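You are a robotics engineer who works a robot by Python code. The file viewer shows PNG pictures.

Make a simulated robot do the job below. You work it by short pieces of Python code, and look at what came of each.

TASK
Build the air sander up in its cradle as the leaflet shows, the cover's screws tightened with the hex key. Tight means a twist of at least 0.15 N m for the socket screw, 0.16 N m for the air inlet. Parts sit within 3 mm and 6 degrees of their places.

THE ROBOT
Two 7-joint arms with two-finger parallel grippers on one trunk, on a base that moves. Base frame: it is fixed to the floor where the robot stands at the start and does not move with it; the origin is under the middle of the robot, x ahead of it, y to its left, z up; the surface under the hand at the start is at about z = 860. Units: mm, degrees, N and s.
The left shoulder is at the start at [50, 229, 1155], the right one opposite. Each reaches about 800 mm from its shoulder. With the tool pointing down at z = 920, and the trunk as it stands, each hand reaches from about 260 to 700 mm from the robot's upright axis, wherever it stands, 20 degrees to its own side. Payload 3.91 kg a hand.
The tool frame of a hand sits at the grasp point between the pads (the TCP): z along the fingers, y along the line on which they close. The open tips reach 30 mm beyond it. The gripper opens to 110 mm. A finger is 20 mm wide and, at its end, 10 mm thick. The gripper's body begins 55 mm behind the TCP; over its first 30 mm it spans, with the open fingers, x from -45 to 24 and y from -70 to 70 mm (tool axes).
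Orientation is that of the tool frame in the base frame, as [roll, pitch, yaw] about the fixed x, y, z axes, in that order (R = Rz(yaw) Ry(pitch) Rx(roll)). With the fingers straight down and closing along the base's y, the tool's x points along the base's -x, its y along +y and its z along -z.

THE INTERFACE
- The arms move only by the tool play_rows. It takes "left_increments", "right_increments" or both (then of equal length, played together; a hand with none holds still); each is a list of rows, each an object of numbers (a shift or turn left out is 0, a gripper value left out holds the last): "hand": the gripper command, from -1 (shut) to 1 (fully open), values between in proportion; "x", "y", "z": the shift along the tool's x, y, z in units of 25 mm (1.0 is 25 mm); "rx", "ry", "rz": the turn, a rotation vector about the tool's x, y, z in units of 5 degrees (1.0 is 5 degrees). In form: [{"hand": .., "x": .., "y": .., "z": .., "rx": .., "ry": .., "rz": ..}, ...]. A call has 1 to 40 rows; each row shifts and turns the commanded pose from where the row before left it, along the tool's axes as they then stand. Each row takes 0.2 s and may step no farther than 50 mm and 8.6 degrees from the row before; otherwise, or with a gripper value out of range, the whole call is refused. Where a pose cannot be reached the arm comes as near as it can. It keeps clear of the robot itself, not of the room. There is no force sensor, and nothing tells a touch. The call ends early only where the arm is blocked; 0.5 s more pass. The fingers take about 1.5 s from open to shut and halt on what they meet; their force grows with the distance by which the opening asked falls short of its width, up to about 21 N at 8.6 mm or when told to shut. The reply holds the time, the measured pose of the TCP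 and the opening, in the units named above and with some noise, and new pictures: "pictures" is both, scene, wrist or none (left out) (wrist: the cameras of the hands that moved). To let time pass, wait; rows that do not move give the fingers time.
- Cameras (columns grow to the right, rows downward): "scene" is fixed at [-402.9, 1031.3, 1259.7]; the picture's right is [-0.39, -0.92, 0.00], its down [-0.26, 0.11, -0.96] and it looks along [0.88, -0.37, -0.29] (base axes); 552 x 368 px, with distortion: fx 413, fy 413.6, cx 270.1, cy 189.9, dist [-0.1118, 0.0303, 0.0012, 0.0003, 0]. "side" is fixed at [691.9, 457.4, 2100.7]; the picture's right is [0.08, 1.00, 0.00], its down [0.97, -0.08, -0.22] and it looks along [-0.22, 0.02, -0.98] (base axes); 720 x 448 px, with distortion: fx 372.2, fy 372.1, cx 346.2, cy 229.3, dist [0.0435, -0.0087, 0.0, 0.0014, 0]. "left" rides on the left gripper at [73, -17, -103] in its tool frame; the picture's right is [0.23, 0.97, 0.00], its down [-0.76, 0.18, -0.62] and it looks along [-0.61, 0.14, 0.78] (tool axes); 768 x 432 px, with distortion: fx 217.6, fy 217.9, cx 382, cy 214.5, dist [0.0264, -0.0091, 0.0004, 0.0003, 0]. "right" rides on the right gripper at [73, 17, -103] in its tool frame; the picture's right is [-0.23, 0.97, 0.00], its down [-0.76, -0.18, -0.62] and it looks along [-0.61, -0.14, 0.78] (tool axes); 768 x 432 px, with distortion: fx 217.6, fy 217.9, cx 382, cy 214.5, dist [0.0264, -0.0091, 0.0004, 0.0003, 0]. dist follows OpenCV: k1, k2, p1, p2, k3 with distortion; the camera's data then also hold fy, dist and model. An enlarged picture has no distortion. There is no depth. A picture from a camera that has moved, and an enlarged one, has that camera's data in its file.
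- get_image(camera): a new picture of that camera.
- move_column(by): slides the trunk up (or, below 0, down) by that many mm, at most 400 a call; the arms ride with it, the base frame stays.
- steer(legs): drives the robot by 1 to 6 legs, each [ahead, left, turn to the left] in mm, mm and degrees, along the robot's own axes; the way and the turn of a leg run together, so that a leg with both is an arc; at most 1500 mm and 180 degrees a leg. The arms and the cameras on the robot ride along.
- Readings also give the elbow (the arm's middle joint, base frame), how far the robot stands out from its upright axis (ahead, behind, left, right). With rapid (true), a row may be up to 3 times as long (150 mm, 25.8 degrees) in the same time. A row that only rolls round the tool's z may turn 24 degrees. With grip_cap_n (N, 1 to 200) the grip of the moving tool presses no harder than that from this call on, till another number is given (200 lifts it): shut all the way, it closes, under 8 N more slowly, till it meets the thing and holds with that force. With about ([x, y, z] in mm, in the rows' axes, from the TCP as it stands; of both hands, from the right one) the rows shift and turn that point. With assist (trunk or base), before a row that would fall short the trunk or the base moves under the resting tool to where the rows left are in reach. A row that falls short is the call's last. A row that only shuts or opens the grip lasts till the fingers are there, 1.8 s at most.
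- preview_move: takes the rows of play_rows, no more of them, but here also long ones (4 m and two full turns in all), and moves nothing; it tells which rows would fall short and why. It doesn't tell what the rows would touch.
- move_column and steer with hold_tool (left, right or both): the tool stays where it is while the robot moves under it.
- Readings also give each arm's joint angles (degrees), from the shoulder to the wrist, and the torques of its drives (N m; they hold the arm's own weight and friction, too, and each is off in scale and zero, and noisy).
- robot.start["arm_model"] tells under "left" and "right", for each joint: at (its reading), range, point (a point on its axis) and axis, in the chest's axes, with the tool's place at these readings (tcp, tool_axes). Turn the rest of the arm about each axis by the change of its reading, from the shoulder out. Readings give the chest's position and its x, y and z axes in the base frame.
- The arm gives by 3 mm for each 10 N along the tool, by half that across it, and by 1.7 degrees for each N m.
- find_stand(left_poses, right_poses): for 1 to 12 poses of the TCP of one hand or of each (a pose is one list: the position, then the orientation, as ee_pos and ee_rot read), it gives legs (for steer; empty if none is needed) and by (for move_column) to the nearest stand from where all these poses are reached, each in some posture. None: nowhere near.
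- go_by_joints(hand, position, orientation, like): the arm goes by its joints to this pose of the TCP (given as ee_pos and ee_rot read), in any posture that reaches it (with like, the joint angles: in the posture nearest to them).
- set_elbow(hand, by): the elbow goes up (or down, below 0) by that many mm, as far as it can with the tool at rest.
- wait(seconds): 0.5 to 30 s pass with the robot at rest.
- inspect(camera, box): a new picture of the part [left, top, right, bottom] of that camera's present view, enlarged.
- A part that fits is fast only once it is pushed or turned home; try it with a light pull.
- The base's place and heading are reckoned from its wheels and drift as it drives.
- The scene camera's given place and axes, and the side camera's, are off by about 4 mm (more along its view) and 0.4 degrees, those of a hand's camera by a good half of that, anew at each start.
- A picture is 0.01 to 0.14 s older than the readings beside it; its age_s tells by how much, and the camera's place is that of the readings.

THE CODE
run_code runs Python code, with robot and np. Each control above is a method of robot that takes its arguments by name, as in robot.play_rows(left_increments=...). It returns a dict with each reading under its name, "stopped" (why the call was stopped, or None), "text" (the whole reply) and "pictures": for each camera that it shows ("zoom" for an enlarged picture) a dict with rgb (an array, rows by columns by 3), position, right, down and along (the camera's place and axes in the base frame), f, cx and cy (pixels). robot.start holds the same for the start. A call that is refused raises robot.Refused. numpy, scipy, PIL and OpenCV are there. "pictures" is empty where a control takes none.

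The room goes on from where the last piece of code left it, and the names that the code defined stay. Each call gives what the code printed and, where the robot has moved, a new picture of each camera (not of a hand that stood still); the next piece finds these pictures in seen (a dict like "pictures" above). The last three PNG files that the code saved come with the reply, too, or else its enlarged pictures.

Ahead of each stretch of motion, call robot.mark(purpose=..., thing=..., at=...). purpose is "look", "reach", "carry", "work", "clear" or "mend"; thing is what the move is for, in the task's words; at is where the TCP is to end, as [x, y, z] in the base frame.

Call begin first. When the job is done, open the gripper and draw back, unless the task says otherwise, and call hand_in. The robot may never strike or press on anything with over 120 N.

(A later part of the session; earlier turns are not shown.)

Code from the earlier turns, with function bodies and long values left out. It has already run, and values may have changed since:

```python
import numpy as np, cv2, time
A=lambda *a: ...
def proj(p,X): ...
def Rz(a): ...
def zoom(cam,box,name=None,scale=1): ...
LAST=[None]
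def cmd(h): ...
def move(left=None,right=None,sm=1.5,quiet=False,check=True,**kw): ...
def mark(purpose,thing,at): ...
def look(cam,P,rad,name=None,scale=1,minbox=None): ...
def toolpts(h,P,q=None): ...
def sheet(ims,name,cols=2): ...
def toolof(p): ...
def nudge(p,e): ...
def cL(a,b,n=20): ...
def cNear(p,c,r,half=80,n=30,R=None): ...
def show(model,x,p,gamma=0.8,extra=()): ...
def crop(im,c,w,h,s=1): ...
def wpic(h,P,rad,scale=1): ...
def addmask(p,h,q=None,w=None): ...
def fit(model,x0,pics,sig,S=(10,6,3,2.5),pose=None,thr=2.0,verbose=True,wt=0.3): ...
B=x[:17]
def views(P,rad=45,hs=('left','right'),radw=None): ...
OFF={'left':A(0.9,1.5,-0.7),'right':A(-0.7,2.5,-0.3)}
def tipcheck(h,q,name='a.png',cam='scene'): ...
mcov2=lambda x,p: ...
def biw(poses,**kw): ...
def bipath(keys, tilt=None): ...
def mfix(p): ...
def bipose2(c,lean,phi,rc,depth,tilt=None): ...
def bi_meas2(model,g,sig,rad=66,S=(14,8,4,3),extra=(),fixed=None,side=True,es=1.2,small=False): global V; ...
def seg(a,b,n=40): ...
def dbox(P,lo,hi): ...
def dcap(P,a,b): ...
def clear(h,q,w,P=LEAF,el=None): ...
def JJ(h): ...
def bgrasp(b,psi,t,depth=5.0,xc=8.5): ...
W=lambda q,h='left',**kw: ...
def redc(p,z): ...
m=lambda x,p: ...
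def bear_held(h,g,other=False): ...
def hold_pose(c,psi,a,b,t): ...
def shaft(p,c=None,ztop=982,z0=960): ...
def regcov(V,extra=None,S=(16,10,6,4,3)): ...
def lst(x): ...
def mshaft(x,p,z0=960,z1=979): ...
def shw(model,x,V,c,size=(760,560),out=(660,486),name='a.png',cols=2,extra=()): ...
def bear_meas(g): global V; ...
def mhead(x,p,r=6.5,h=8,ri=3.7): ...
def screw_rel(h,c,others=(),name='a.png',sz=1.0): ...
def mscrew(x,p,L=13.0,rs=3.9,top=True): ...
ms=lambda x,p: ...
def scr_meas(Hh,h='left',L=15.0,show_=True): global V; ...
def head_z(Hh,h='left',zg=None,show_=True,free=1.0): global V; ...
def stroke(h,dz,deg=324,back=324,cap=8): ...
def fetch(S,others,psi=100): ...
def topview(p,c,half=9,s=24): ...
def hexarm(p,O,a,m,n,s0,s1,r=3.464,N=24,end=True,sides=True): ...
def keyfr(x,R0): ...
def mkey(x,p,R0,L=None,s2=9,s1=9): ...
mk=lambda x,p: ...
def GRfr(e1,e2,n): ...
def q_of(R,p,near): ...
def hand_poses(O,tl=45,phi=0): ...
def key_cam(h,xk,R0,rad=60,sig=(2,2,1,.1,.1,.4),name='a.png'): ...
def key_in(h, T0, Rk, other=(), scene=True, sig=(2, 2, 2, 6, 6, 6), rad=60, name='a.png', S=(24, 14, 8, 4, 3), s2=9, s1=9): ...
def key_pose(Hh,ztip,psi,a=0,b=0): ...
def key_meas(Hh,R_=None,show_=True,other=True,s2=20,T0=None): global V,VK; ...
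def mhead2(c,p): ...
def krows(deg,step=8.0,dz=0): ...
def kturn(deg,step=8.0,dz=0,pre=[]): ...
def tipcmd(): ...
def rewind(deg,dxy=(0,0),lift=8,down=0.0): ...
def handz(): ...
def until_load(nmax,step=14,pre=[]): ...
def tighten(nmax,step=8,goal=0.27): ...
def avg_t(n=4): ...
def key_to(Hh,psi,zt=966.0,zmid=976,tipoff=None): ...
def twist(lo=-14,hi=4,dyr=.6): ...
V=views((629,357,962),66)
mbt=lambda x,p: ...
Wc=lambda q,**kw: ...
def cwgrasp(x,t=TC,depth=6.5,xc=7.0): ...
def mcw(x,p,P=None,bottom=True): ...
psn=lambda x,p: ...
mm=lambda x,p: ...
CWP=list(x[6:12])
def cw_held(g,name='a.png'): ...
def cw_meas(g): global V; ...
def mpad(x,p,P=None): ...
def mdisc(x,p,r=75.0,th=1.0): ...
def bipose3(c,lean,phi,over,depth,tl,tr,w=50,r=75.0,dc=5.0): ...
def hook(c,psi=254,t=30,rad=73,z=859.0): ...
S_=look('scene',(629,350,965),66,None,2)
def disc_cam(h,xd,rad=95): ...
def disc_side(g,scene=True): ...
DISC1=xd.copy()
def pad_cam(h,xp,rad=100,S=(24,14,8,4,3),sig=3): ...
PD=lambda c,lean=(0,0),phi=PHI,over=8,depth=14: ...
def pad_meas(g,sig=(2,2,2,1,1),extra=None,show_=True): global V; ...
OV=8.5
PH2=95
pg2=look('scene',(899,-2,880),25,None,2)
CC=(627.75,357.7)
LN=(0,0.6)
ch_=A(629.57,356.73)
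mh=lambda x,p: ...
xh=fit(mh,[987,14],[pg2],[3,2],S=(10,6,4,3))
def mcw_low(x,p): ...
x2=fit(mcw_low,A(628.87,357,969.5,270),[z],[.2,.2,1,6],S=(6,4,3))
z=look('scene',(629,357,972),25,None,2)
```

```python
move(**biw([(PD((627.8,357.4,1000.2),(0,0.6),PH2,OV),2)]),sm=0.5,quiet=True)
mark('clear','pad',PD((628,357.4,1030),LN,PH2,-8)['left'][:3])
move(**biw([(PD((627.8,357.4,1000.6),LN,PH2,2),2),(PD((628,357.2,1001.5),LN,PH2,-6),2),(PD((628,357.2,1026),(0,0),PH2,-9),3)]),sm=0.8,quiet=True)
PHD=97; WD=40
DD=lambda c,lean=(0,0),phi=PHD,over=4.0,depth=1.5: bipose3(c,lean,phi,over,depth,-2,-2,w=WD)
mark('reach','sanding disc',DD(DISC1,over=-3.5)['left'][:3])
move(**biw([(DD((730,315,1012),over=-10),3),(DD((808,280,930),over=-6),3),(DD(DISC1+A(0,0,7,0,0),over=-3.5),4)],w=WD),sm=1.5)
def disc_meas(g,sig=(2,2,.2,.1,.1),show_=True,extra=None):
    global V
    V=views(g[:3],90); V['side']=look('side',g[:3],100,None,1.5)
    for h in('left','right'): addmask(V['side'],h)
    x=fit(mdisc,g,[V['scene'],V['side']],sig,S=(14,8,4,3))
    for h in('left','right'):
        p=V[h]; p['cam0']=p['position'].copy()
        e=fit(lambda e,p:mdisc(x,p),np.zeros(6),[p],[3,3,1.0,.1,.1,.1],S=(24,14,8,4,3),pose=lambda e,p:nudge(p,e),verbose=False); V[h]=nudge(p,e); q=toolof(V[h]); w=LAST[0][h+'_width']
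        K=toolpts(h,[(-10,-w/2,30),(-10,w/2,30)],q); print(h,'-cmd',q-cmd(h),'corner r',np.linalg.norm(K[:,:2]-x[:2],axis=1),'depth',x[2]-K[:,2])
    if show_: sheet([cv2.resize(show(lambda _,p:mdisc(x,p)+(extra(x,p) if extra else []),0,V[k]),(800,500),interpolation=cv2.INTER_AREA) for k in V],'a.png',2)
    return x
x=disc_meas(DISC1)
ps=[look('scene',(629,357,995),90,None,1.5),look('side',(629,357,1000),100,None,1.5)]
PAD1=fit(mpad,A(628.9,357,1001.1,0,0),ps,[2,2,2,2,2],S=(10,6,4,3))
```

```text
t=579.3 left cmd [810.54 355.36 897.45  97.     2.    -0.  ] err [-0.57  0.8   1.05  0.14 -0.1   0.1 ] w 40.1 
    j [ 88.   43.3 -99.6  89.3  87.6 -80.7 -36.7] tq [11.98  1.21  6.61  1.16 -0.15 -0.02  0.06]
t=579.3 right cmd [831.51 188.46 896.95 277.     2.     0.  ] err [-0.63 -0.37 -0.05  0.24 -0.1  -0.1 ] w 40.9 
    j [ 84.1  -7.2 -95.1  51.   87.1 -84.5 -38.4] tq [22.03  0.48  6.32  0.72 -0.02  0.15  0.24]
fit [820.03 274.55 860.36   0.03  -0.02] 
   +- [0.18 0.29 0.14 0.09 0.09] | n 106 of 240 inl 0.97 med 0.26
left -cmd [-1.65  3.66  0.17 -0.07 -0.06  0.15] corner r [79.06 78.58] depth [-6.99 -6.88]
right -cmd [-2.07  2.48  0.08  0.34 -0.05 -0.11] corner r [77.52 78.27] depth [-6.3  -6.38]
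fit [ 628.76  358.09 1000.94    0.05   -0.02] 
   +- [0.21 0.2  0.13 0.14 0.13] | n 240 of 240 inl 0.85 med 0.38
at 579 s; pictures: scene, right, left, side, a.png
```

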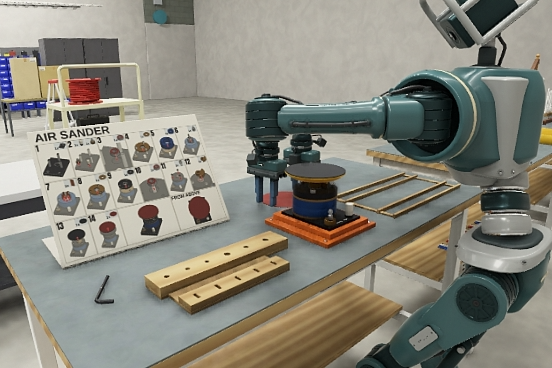

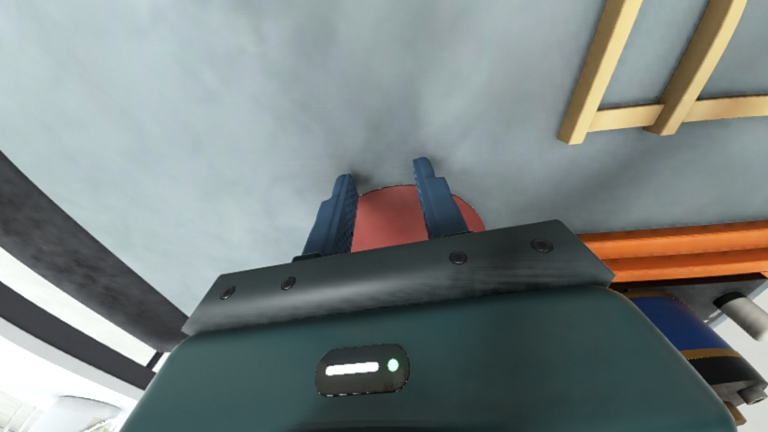

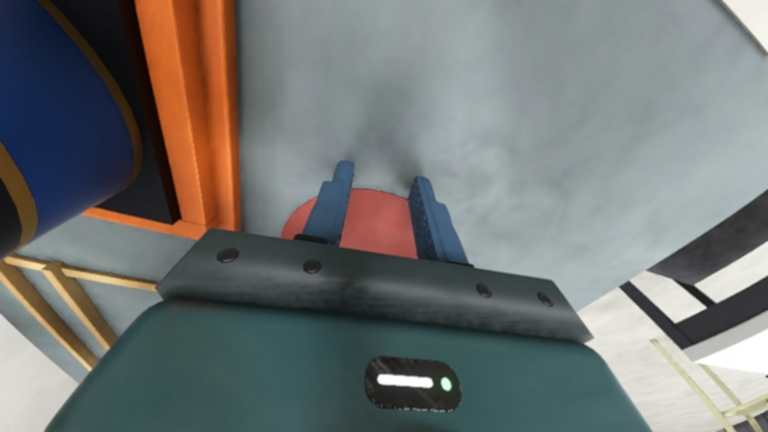

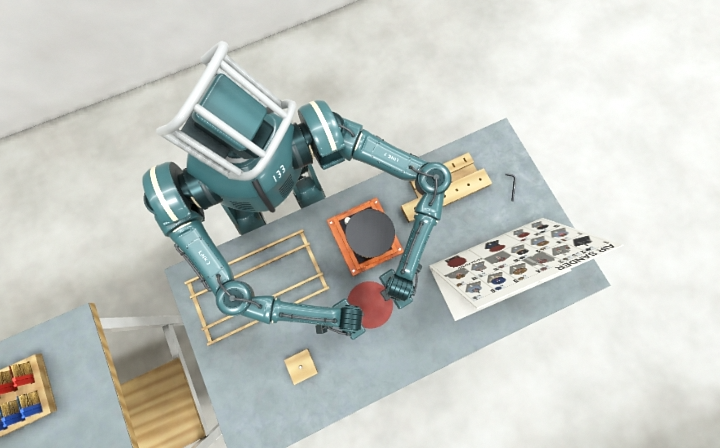

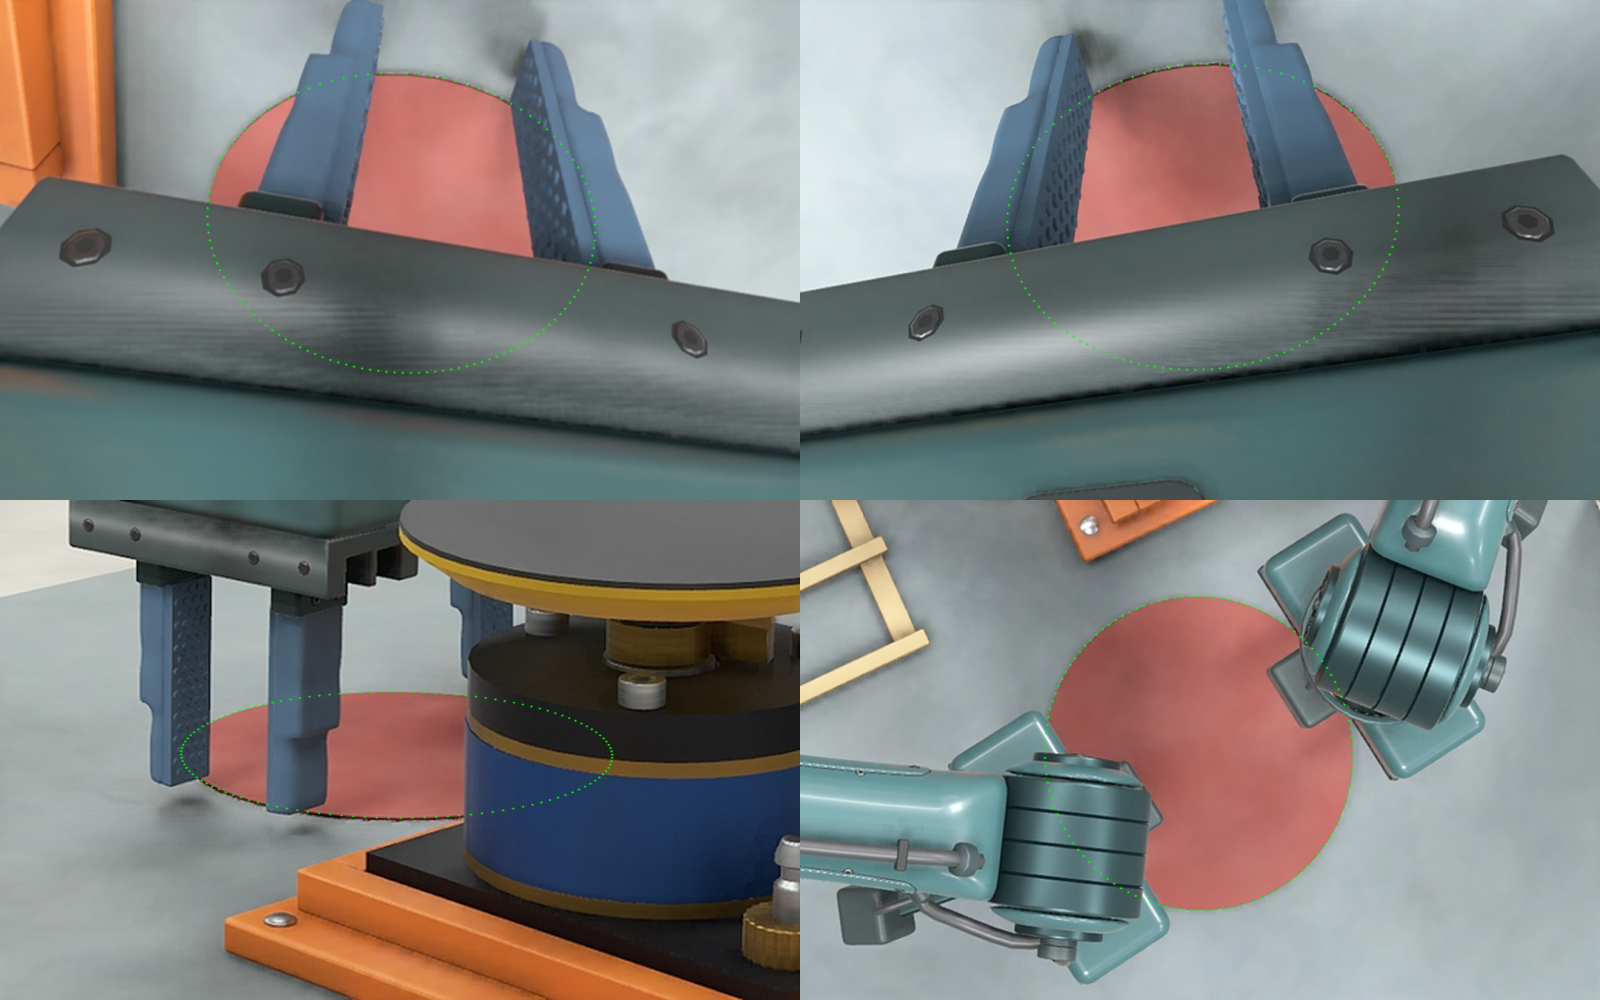

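```python
OFF['left']=A(-1.5,3.6,0.2); OFF['right']=A(-2.0,2.4,0.1); DISC1=x.copy(); DISC1[3:]=0
move(**biw([(DD(DISC1,over=-2.0,depth=2.6),4)],w=WD),sm=0.8)
x=disc_meas(DISC1,show_=False)
print(tipcheck('left',toolof(V['left']),'b.png'))
zz=[wpic(h,toolpts(h,(-8,s*20,30),toolof(V[h])),10,1) for h in('left','right') for s in ((1,) if h=='left' else (-1,))]
sheet([p['rgb'] for p in zz],'a.png',2)
```

```text
t=580.4 left cmd [811.38 353.65 887.89  97.     2.    -0.  ] err [-0.88  1.58  2.31 -0.06  0.    0.  ] w 40.1 
    j [ 87.   42.9 -99.8  88.8  86.9 -79.8 -36.6] tq [10.4   0.03  6.15  1.04 -0.03  0.1   0.11]
t=580.4 right cmd [832.19 189.45 887.99 277.     2.     0.  ] err [ 0.2  -0.09  2.21  0.24 -0.1   0.1 ] w 40.9 
    j [ 83.3  -8.  -95.3  49.3  86.6 -83.9 -39.2] tq [19.12 -0.95  5.49 -0.02  0.11  0.43  0.18]
fit [820.05 274.58 860.33   0.01  -0.01] 
   +- [0.18 0.32 0.14 0.09 0.09] | n 96 of 240 inl 0.97 med 0.24
left -cmd [-1.94  4.15  2.46 -0.04  0.09 -0.06] corner r [77.74 77.53] depth [0.34 0.3 ]
right -cmd [-1.26  3.37  1.78  0.29  0.03  0.03] corner r [76.44 76.22] depth [0.88 0.9 ]
fit [-0.26 -0.27 -1.35] 
   +- [0.25 0.23 0.26] | n 60 of 60 inl 0.70 med 0.44
[-0.26 -0.27 -1.35]
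at 580 s; pictures: scene, right, left, side, b.png, a.png
```

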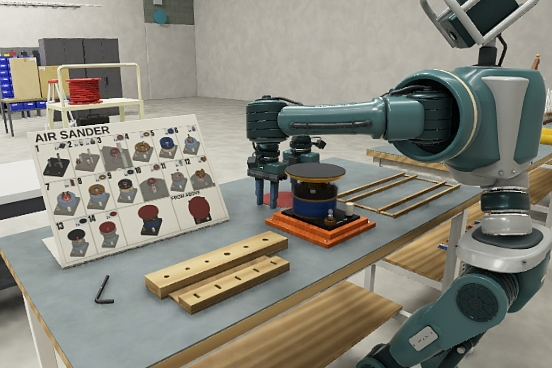

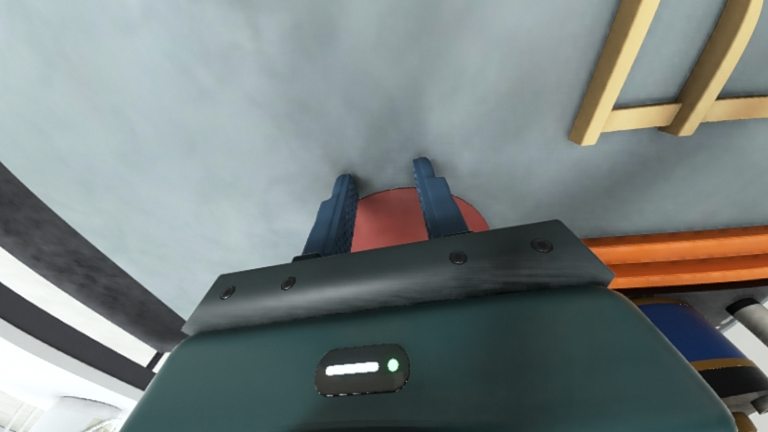

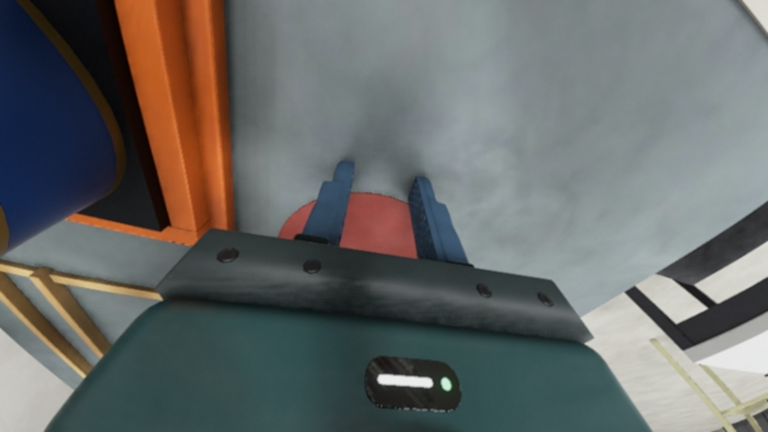

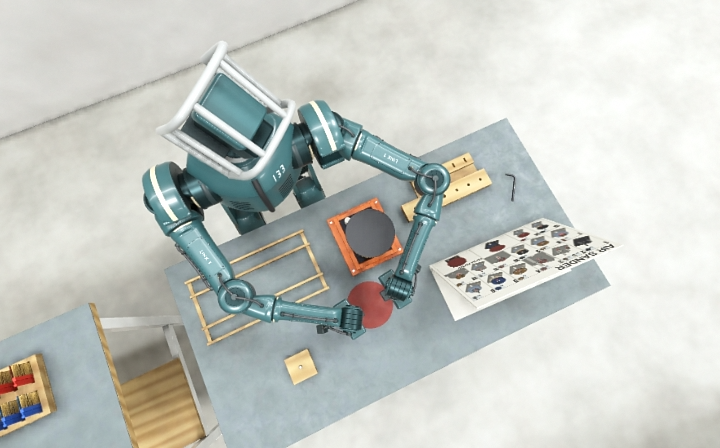

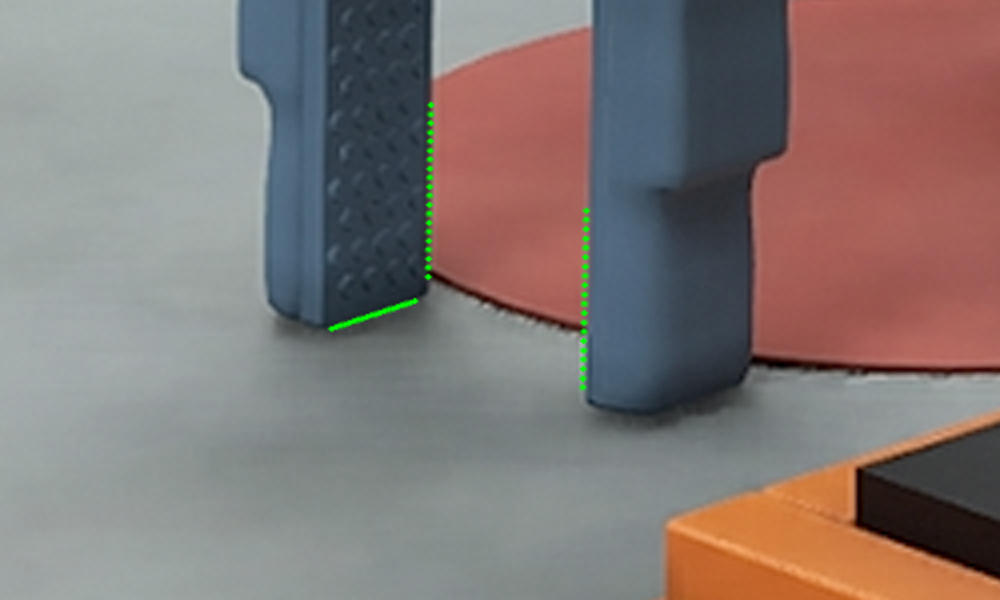

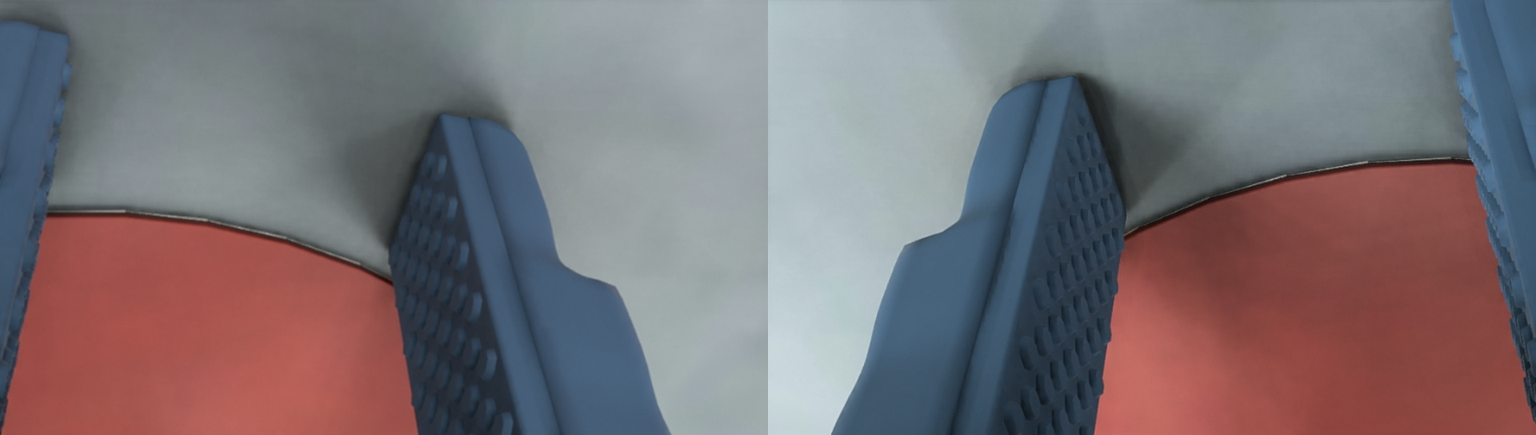

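```python
OD=4.2
mark('carry','sanding disc',DD((628.9,357.5,1002.5))['left'][:3])
move(**biw([(DD(DISC1,over=OD,depth=2.3),4),(DD(DISC1,over=OD,depth=2.3),1),(DD(DISC1+A(0,0,3,0,0),over=OD,depth=2.3),3),(DD(DISC1+A(0,0,12,0,0),over=OD,depth=2.3),3)],w=WD),sm=0.7)
x=disc_meas(DISC1+A(0,0,10,0,0),sig=(2,2,5,2,2))
```

```text
t=583.3 left cmd [812.13 347.49 900.19  97.     2.    -0.  ] err [-0.77  3.3   0.01  0.24  0.6   0.1 ] w 40.5 
    j [ 87.9  42.4 -99.1  88.9  87.3 -81.6 -35.9] tq [12.73 -2.18  8.03  2.65  0.82  0.86  0.05]
t=583.3 right cmd [831.43 195.62 900.29 277.     2.     0.  ] err [-0.83 -3.18 -1.59  0.14  0.5  -0.  ] w 41.0 
    j [ 84.2  -8.9 -94.7  48.8  86.6 -85.4 -39. ] tq [22.16 -2.91  7.79  2.07  0.97  1.53  0.3 ]
fit [820.16 275.55 869.05   0.14   0.3 ] 
   +- [0.19 0.4  0.24 0.3  0.37] | n 87 of 240 inl 0.89 med 0.26
left -cmd [-1.64  7.34 -0.48  0.08  0.56  0.23] corner r [74.02 74.06] depth [-0.32 -0.16]
right -cmd [-0.98  1.14 -0.8   0.33  0.61 -0.12] corner r [73.76 73.71] depth [ 0.02 -0.06]
at 583 s; pictures: scene, right, left, side, a.png
```

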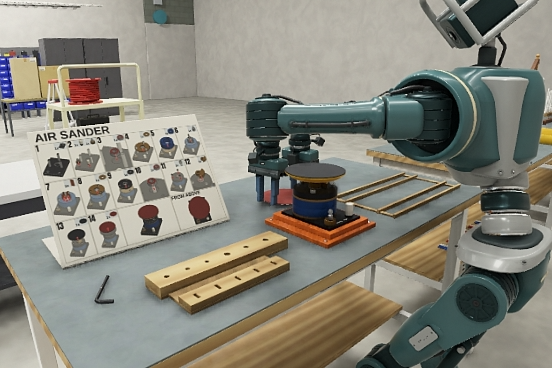

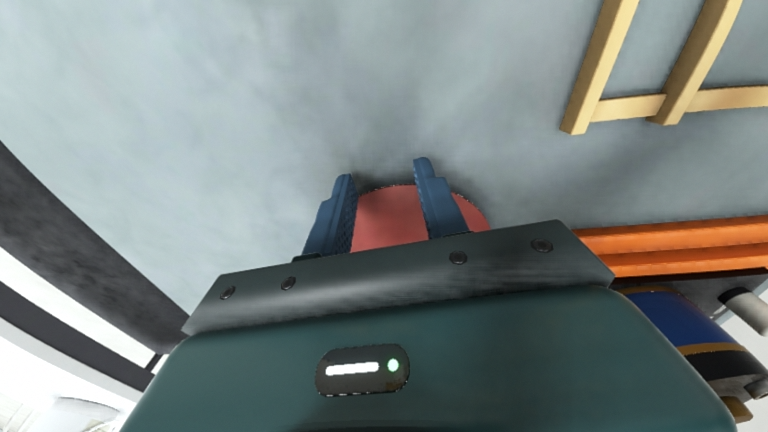

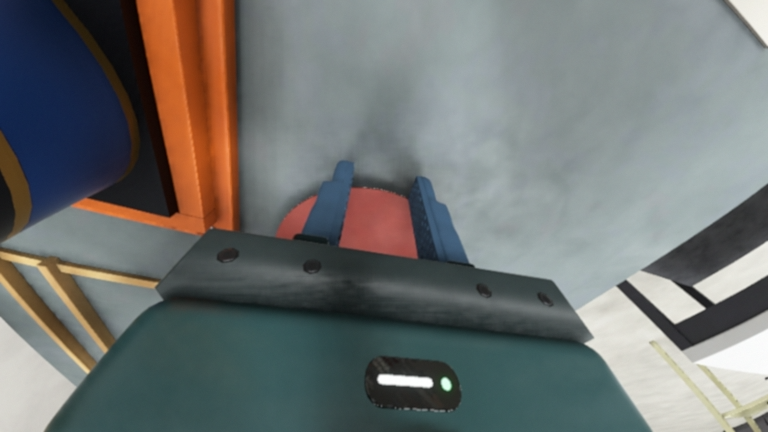

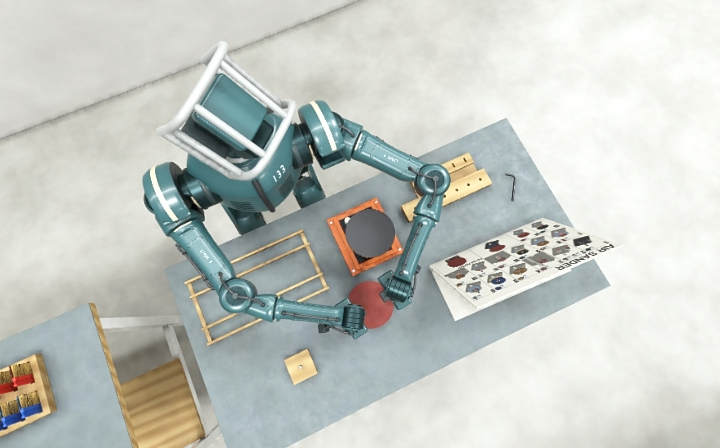

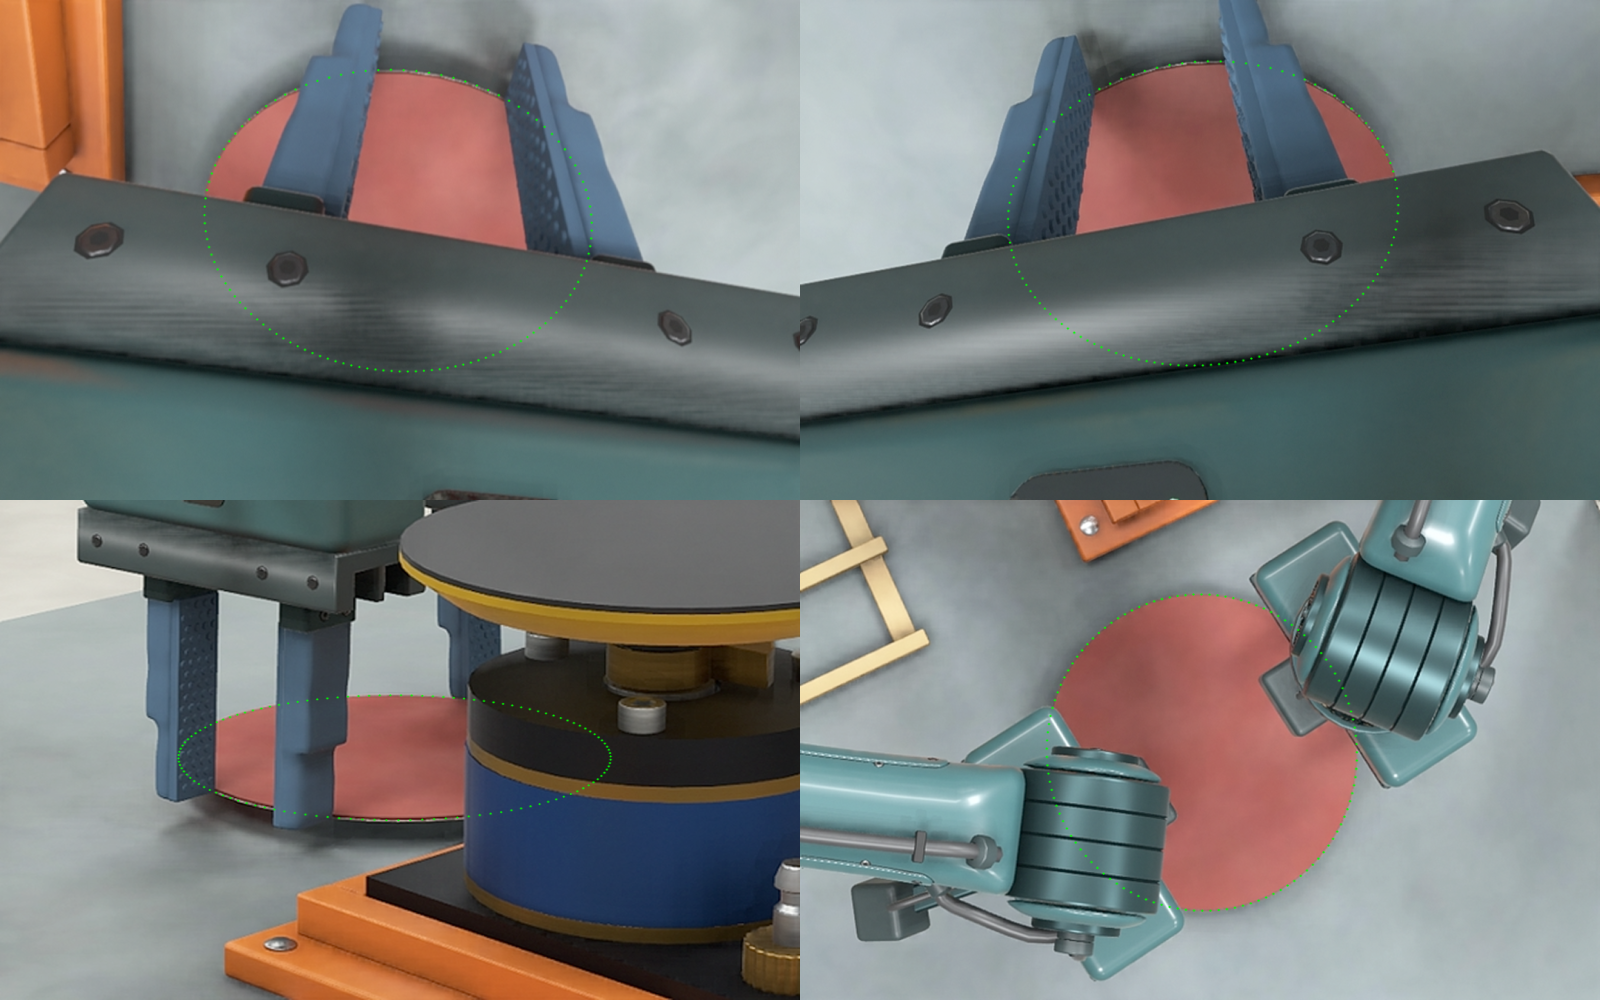

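```python
def closeups():
    return [zoom('left',[372,162,452,207]),zoom('right',[316,162,396,207]),zoom('scene',[248,190,292,219])]
c1=closeups(); r=robot.wait(seconds=2.0); LAST[0]=r; c2=closeups()
def redline(p):
    im=p['rgb'].astype(float); return (np.clip(im[...,0]-im[...,1],0,60)/60).sum()/im.shape[1]
print([round(redline(a)-redline(b),2) for a,b in zip(c1,c2)])
sheet([cv2.resize(p['rgb'],(640,380)) for p in c1+c2],'a.png',3)
```

```text
[np.float64(0.88), np.float64(0.31), np.float64(0.01)]
at 585 s; pictures: scene, side, a.png
```

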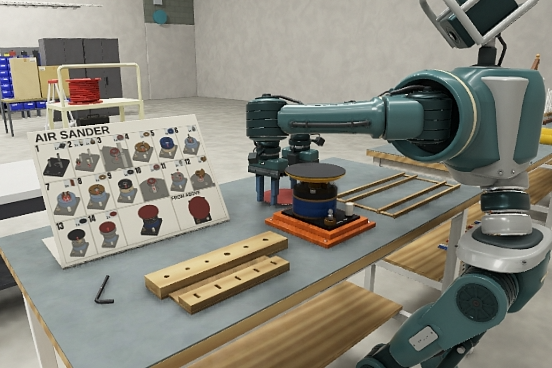

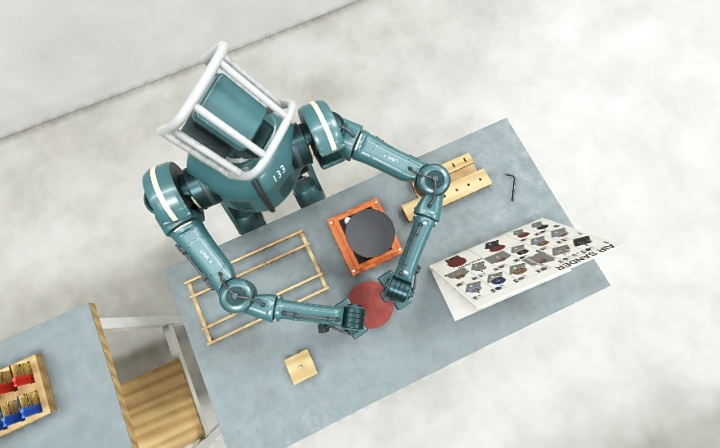

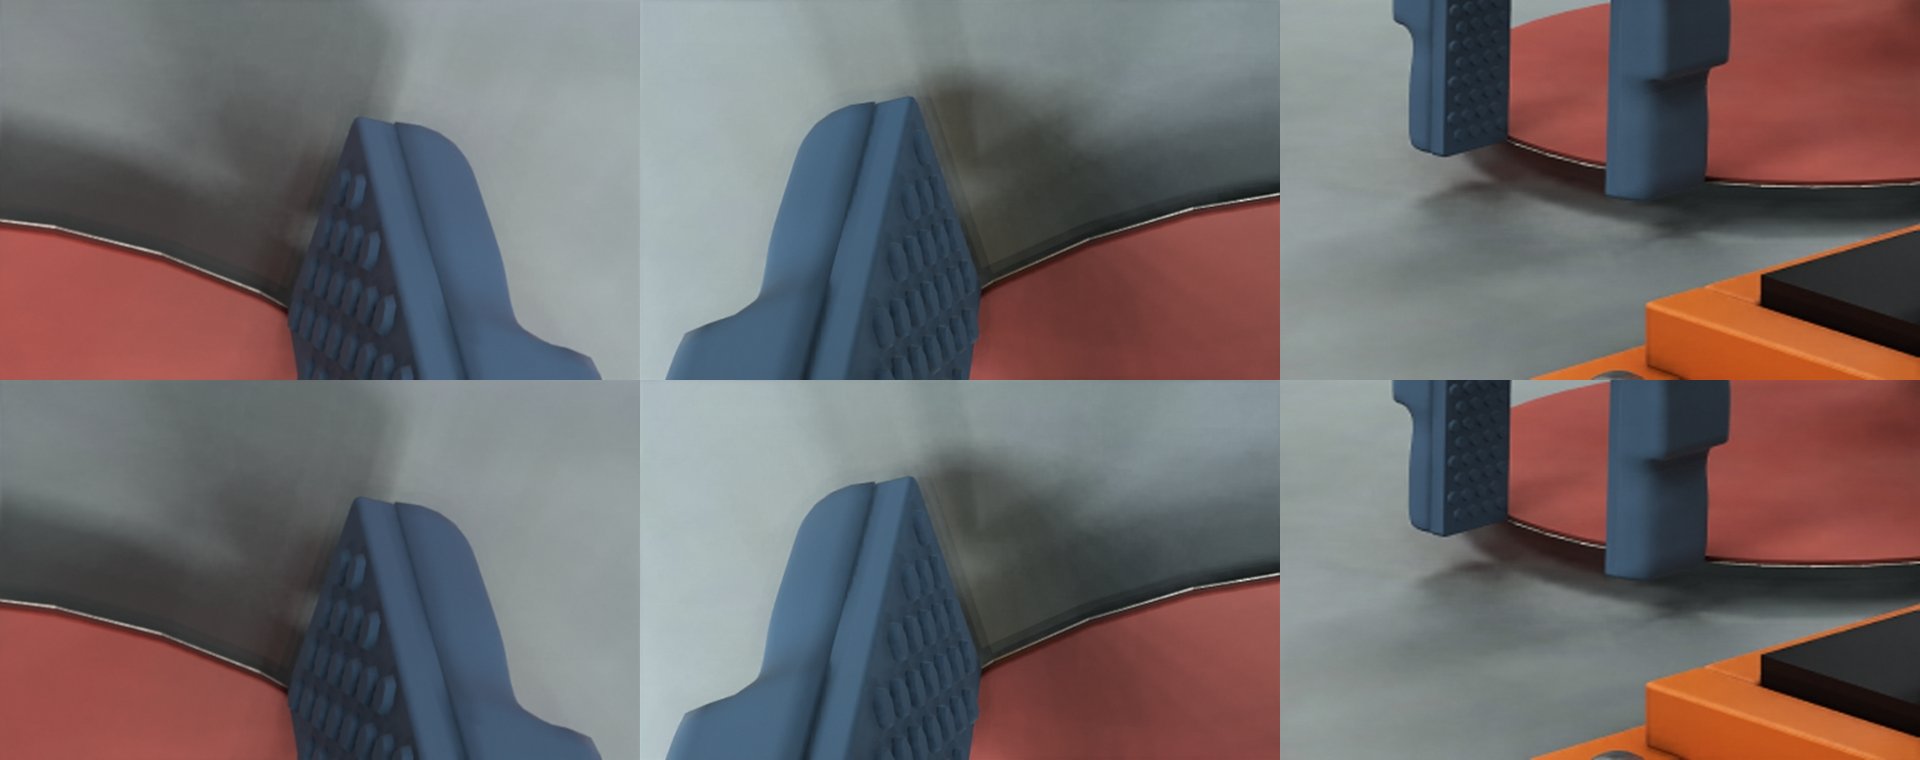

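```python
DC=lambda c,lean=(0,0),over=OD: DD(A(c),lean,PHD,over,2.3)
move(**biw([(DC((812,278,960)),10),(DC((790,288,1002)),5),(DC((760,301,1012)),4),(DC((650,348,1012)),13),(DC((628.7,356.6,1009.5)),4)],w=WD),sm=1.5)
x=disc_meas(A(628.9,357.5,1007,0,0),sig=(3,3,4,2,2))
print('to pad',x[:2]-PAD1[:2],'to base',x[:2]-B[:2])
```

```text
t=593.1 left cmd [ 620.8   429.54 1037.33   97.      2.     -0.  ] err [-1.55  3.67  0.17  0.34  0.7   0.1 ] w 40.6 
    j [ 107.1   79.   -92.6  131.8  100.7 -100.8  -29.5] tq [ 5.44 -3.92  6.2   1.46  1.17  1.57  0.08]
t=593.1 right cmd [ 640.1   277.66 1037.43  277.      2.      0.  ] err [-0.72 -4.19  0.97  0.34  0.8  -0.1 ] w 41.4 
    j [ 99.  -13.6 -85.5  81.   98.3 -96.5  -2.1] tq [16.15 -0.98  9.93 -1.11 -0.17  3.02  0.29]
fit [ 628.92  357.13 1006.47   -0.4     0.61] 
   +- [0.19 0.36 0.16 0.17 0.17] | n 120 of 240 inl 0.76 med 0.41
left -cmd [-1.79  2.76  0.21  0.14  0.73  0.1 ] corner r [70.4  70.09] depth [-0.67 -0.59]
right -cmd [-1.    1.07 -0.27  0.46  0.86 -0.16] corner r [73.5  73.59] depth [-0.17 -0.28]
to pad [ 0.16 -0.96] to base [-0.02  0.25]
at 593 s; pictures: scene, right, left, side, a.png
```

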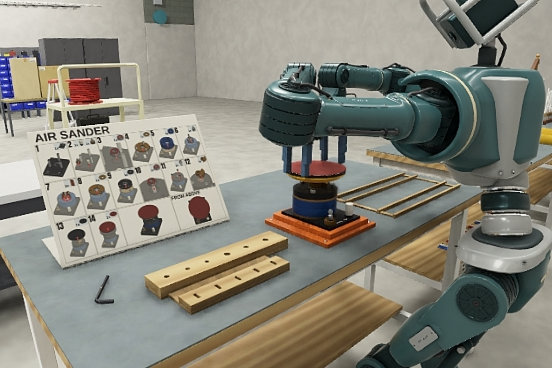

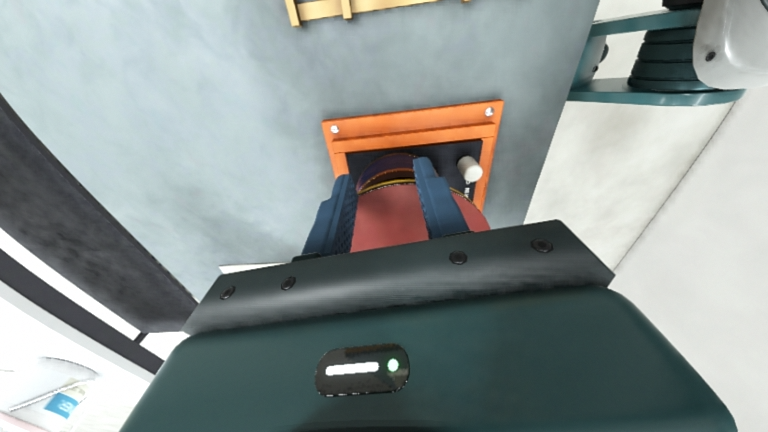

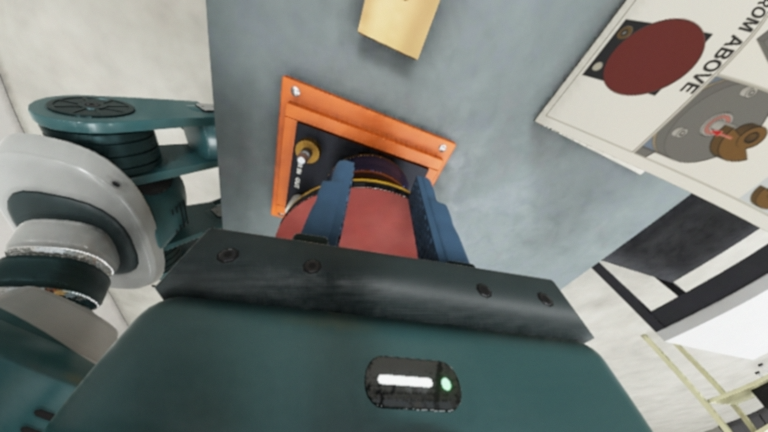

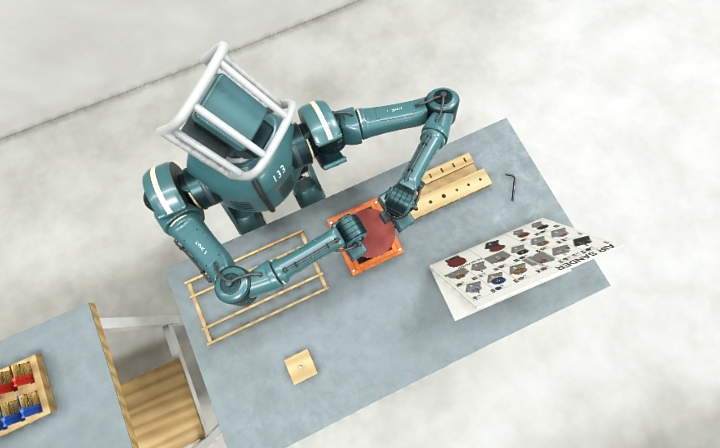

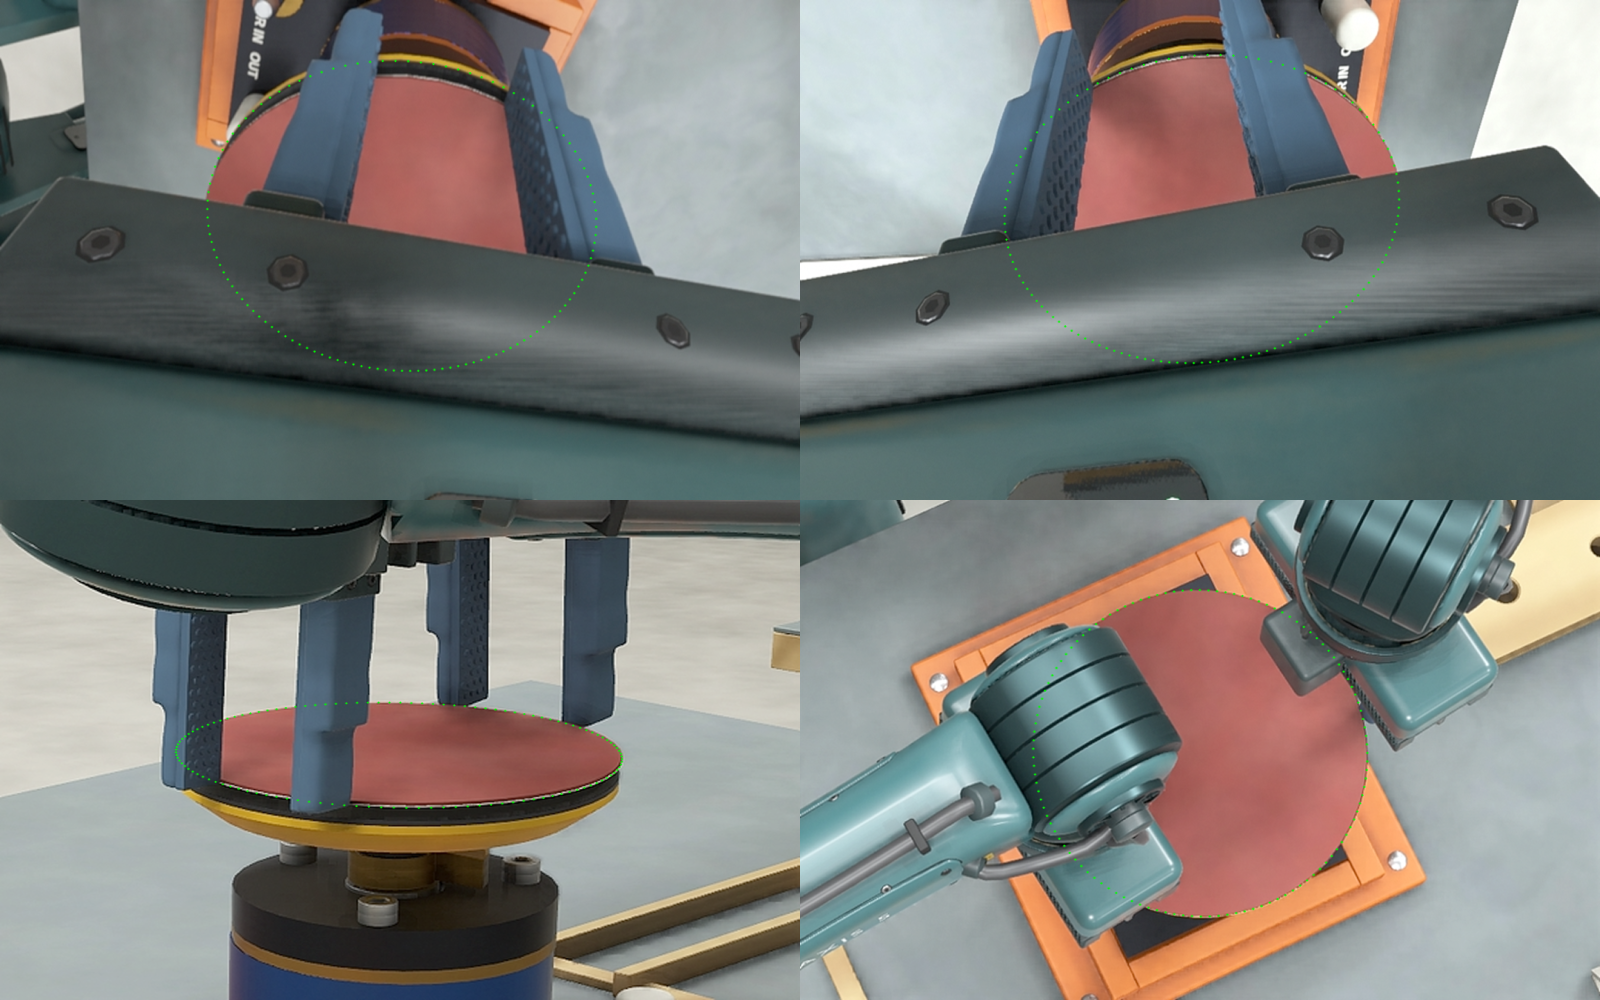

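```python
CD=(628.6,357.15); LD=(0.15,-0.3)
move(**biw([(DC((*CD,1005.5),LD),4)],w=WD),sm=0.7)
x=disc_meas(A(628.85,357.6,1002.6,0,0),sig=(2,2,2,1,1),show_=False)
print('to pad',x[:2]-PAD1[:2],'to base',x[:2]-B[:2])
c1=[zoom('left',[352,162,432,207]),zoom('right',[336,162,416,207]),zoom('scene',[284,160,350,192])]
sheet([cv2.resize(p['rgb'],(640,380)) for p in c1],'a.png',3)
```

```text
t=594.3 left cmd [ 620.78  429.94 1033.76   97.      2.32    0.11] err [-1.83  3.91  0.44  0.24  0.38  0.09] w 40.6 
    j [ 106.6   79.4  -92.8  131.9  100.2 -100.4  -29.9] tq [ 5.61 -3.72  6.14  1.16  0.98  1.5   0.07]
t=594.3 right cmd [ 640.07  278.07 1033.    277.      1.68   -0.11] err [-0.26 -1.88 -0.8   0.33  1.12 -0.09] w 41.4 
    j [ 98.5 -13.7 -85.8  81.1  97.9 -96.2  -1.8] tq [16.06 -0.65 10.07 -0.78  0.04  2.73  0.27]
fit [ 628.47  357.84 1002.55   -0.24    0.07] 
   +- [0.2  0.36 0.16 0.17 0.17] | n 120 of 240 inl 0.78 med 0.50
left -cmd [-2.13  3.34  0.21  0.06  0.36  0.16] corner r [70.65 70.3 ] depth [-1.07 -0.88]
right -cmd [-2.2   2.4   0.44  0.47  1.07 -0.06] corner r [72.18 72.65] depth [-0.39 -0.51]
to pad [-0.3  -0.25] to base [-0.48  0.95]
at 594 s; pictures: scene, right, left, side, a.png
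```

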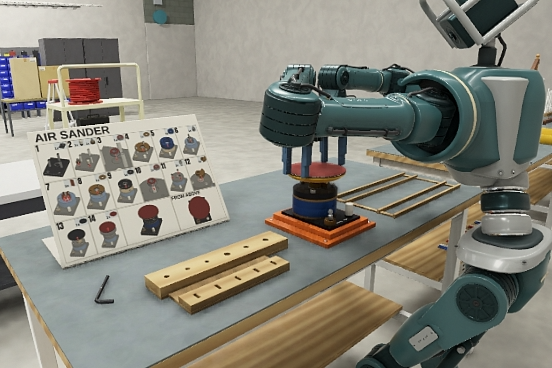

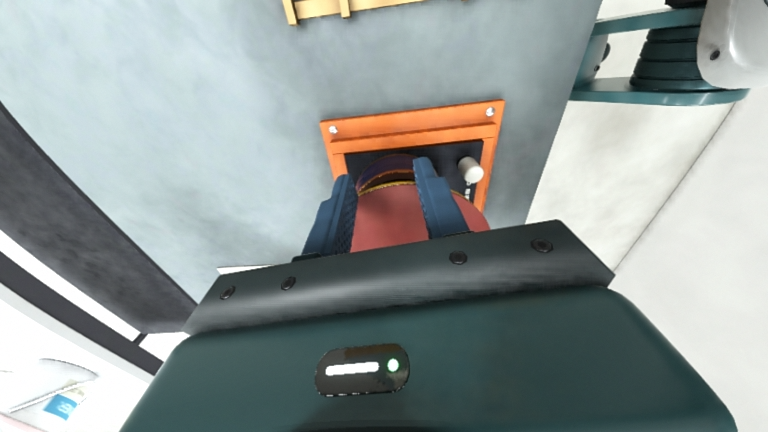

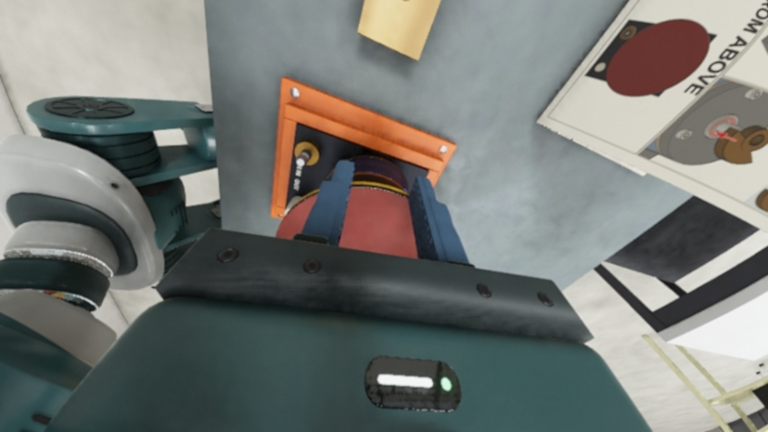

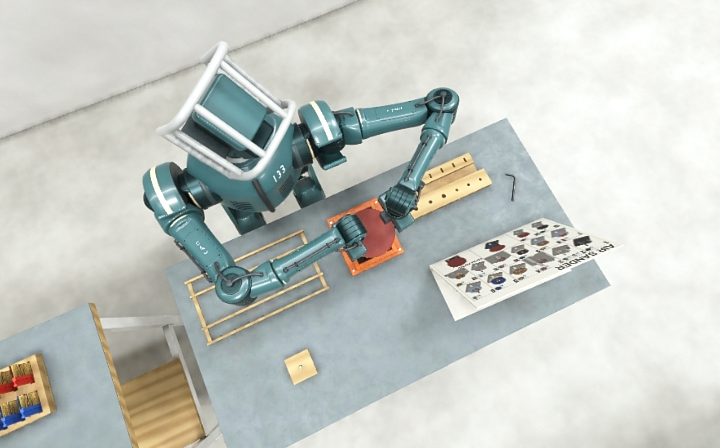

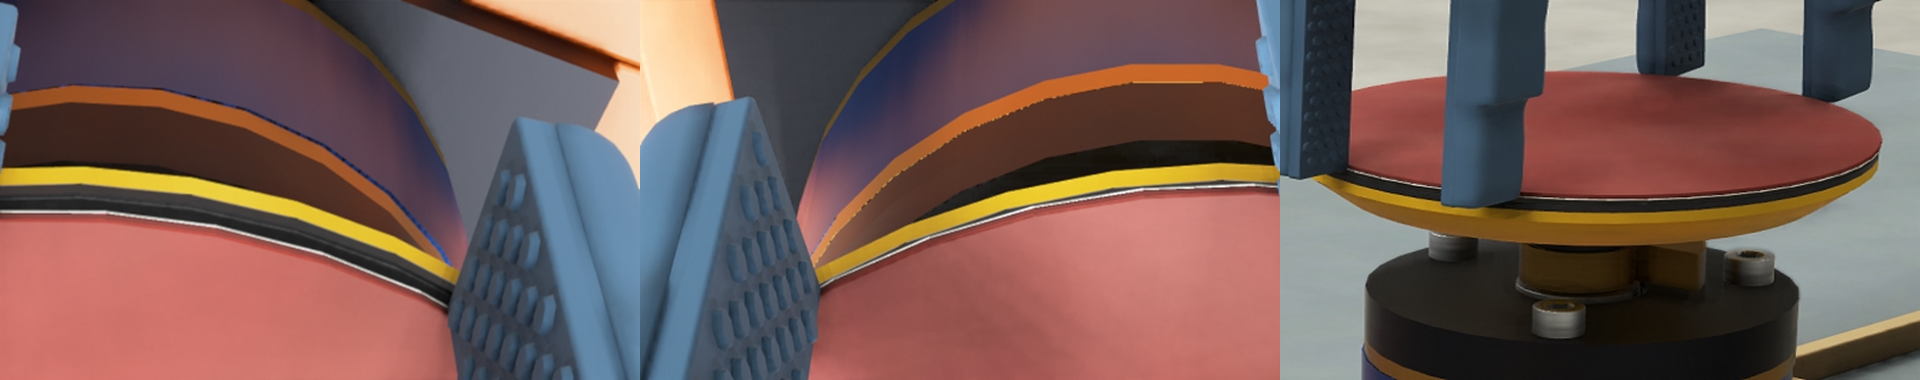

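```python
CD=(628.9,357.35)
move(**biw([(DC((*CD,1004.7),(0.15,-0.45)),2)],w=WD),sm=0.4,quiet=True)
mark('clear','sanding disc',DC((*CD,1020),LD,-8)['left'][:3])
move(**biw([(DC((*CD,1004.7),(0.15,-0.45),-1.5),3),(DC((*CD,1005.2),LD,-5),2),(DC((*CD,1018),LD,-9),2)],w=WD),sm=0.6)
x=disc_meas(A(628.85,357.6,1002.4,0,0),sig=(2,2,2,1,1),show_=False)
print('to pad',x[:2]-PAD1[:2],'to base',x[:2]-B[:2])
c1=[zoom('left',[352,152,432,197]),zoom('right',[336,152,416,197]),zoom('scene',[284,160,350,192])]
sheet([cv2.resize(p['rgb'],(640,380)) for p in c1],'a.png',3)
```

```text
t=597.4 left cmd [ 619.47  443.24 1046.33   97.      2.32    0.11] err [-1.26  0.52  0.77  0.24  0.48  0.09] w 40.1 
    j [ 107.7   80.7  -91.1  130.9  101.8 -102.8  -31.9] tq [ 5.96 -1.75  5.8   0.01  0.01 -0.13  0.02]
t=597.4 right cmd [ 641.98  265.17 1045.43  277.      1.68   -0.11] err [-1.58 -0.22  0.67 -0.07  0.02  0.01] w 40.8 
    j [ 99.2 -11.3 -84.1  83.6  98.6 -96.7  -1.3] tq [17.15  1.72  8.08 -0.88  0.11  0.02  0.24]
fit [ 628.47  358.26 1001.92   -0.19    0.6 ] 
   +- [0.19 0.22 0.13 0.16 0.11] | n 175 of 240 inl 0.81 med 0.44
left -cmd [-2.19  1.15  0.43  0.08  0.32  0.05] corner r [80.92 80.63] depth [-14.46 -14.35]
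right -cmd [-3.01  5.92  1.28  0.17  0.06 -0.  ] corner r [81.18 81.45] depth [-14.46 -14.54]
to pad [-0.29  0.17] to base [-0.47  1.38]
at 597 s; pictures: scene, right, left, side, a.png
```

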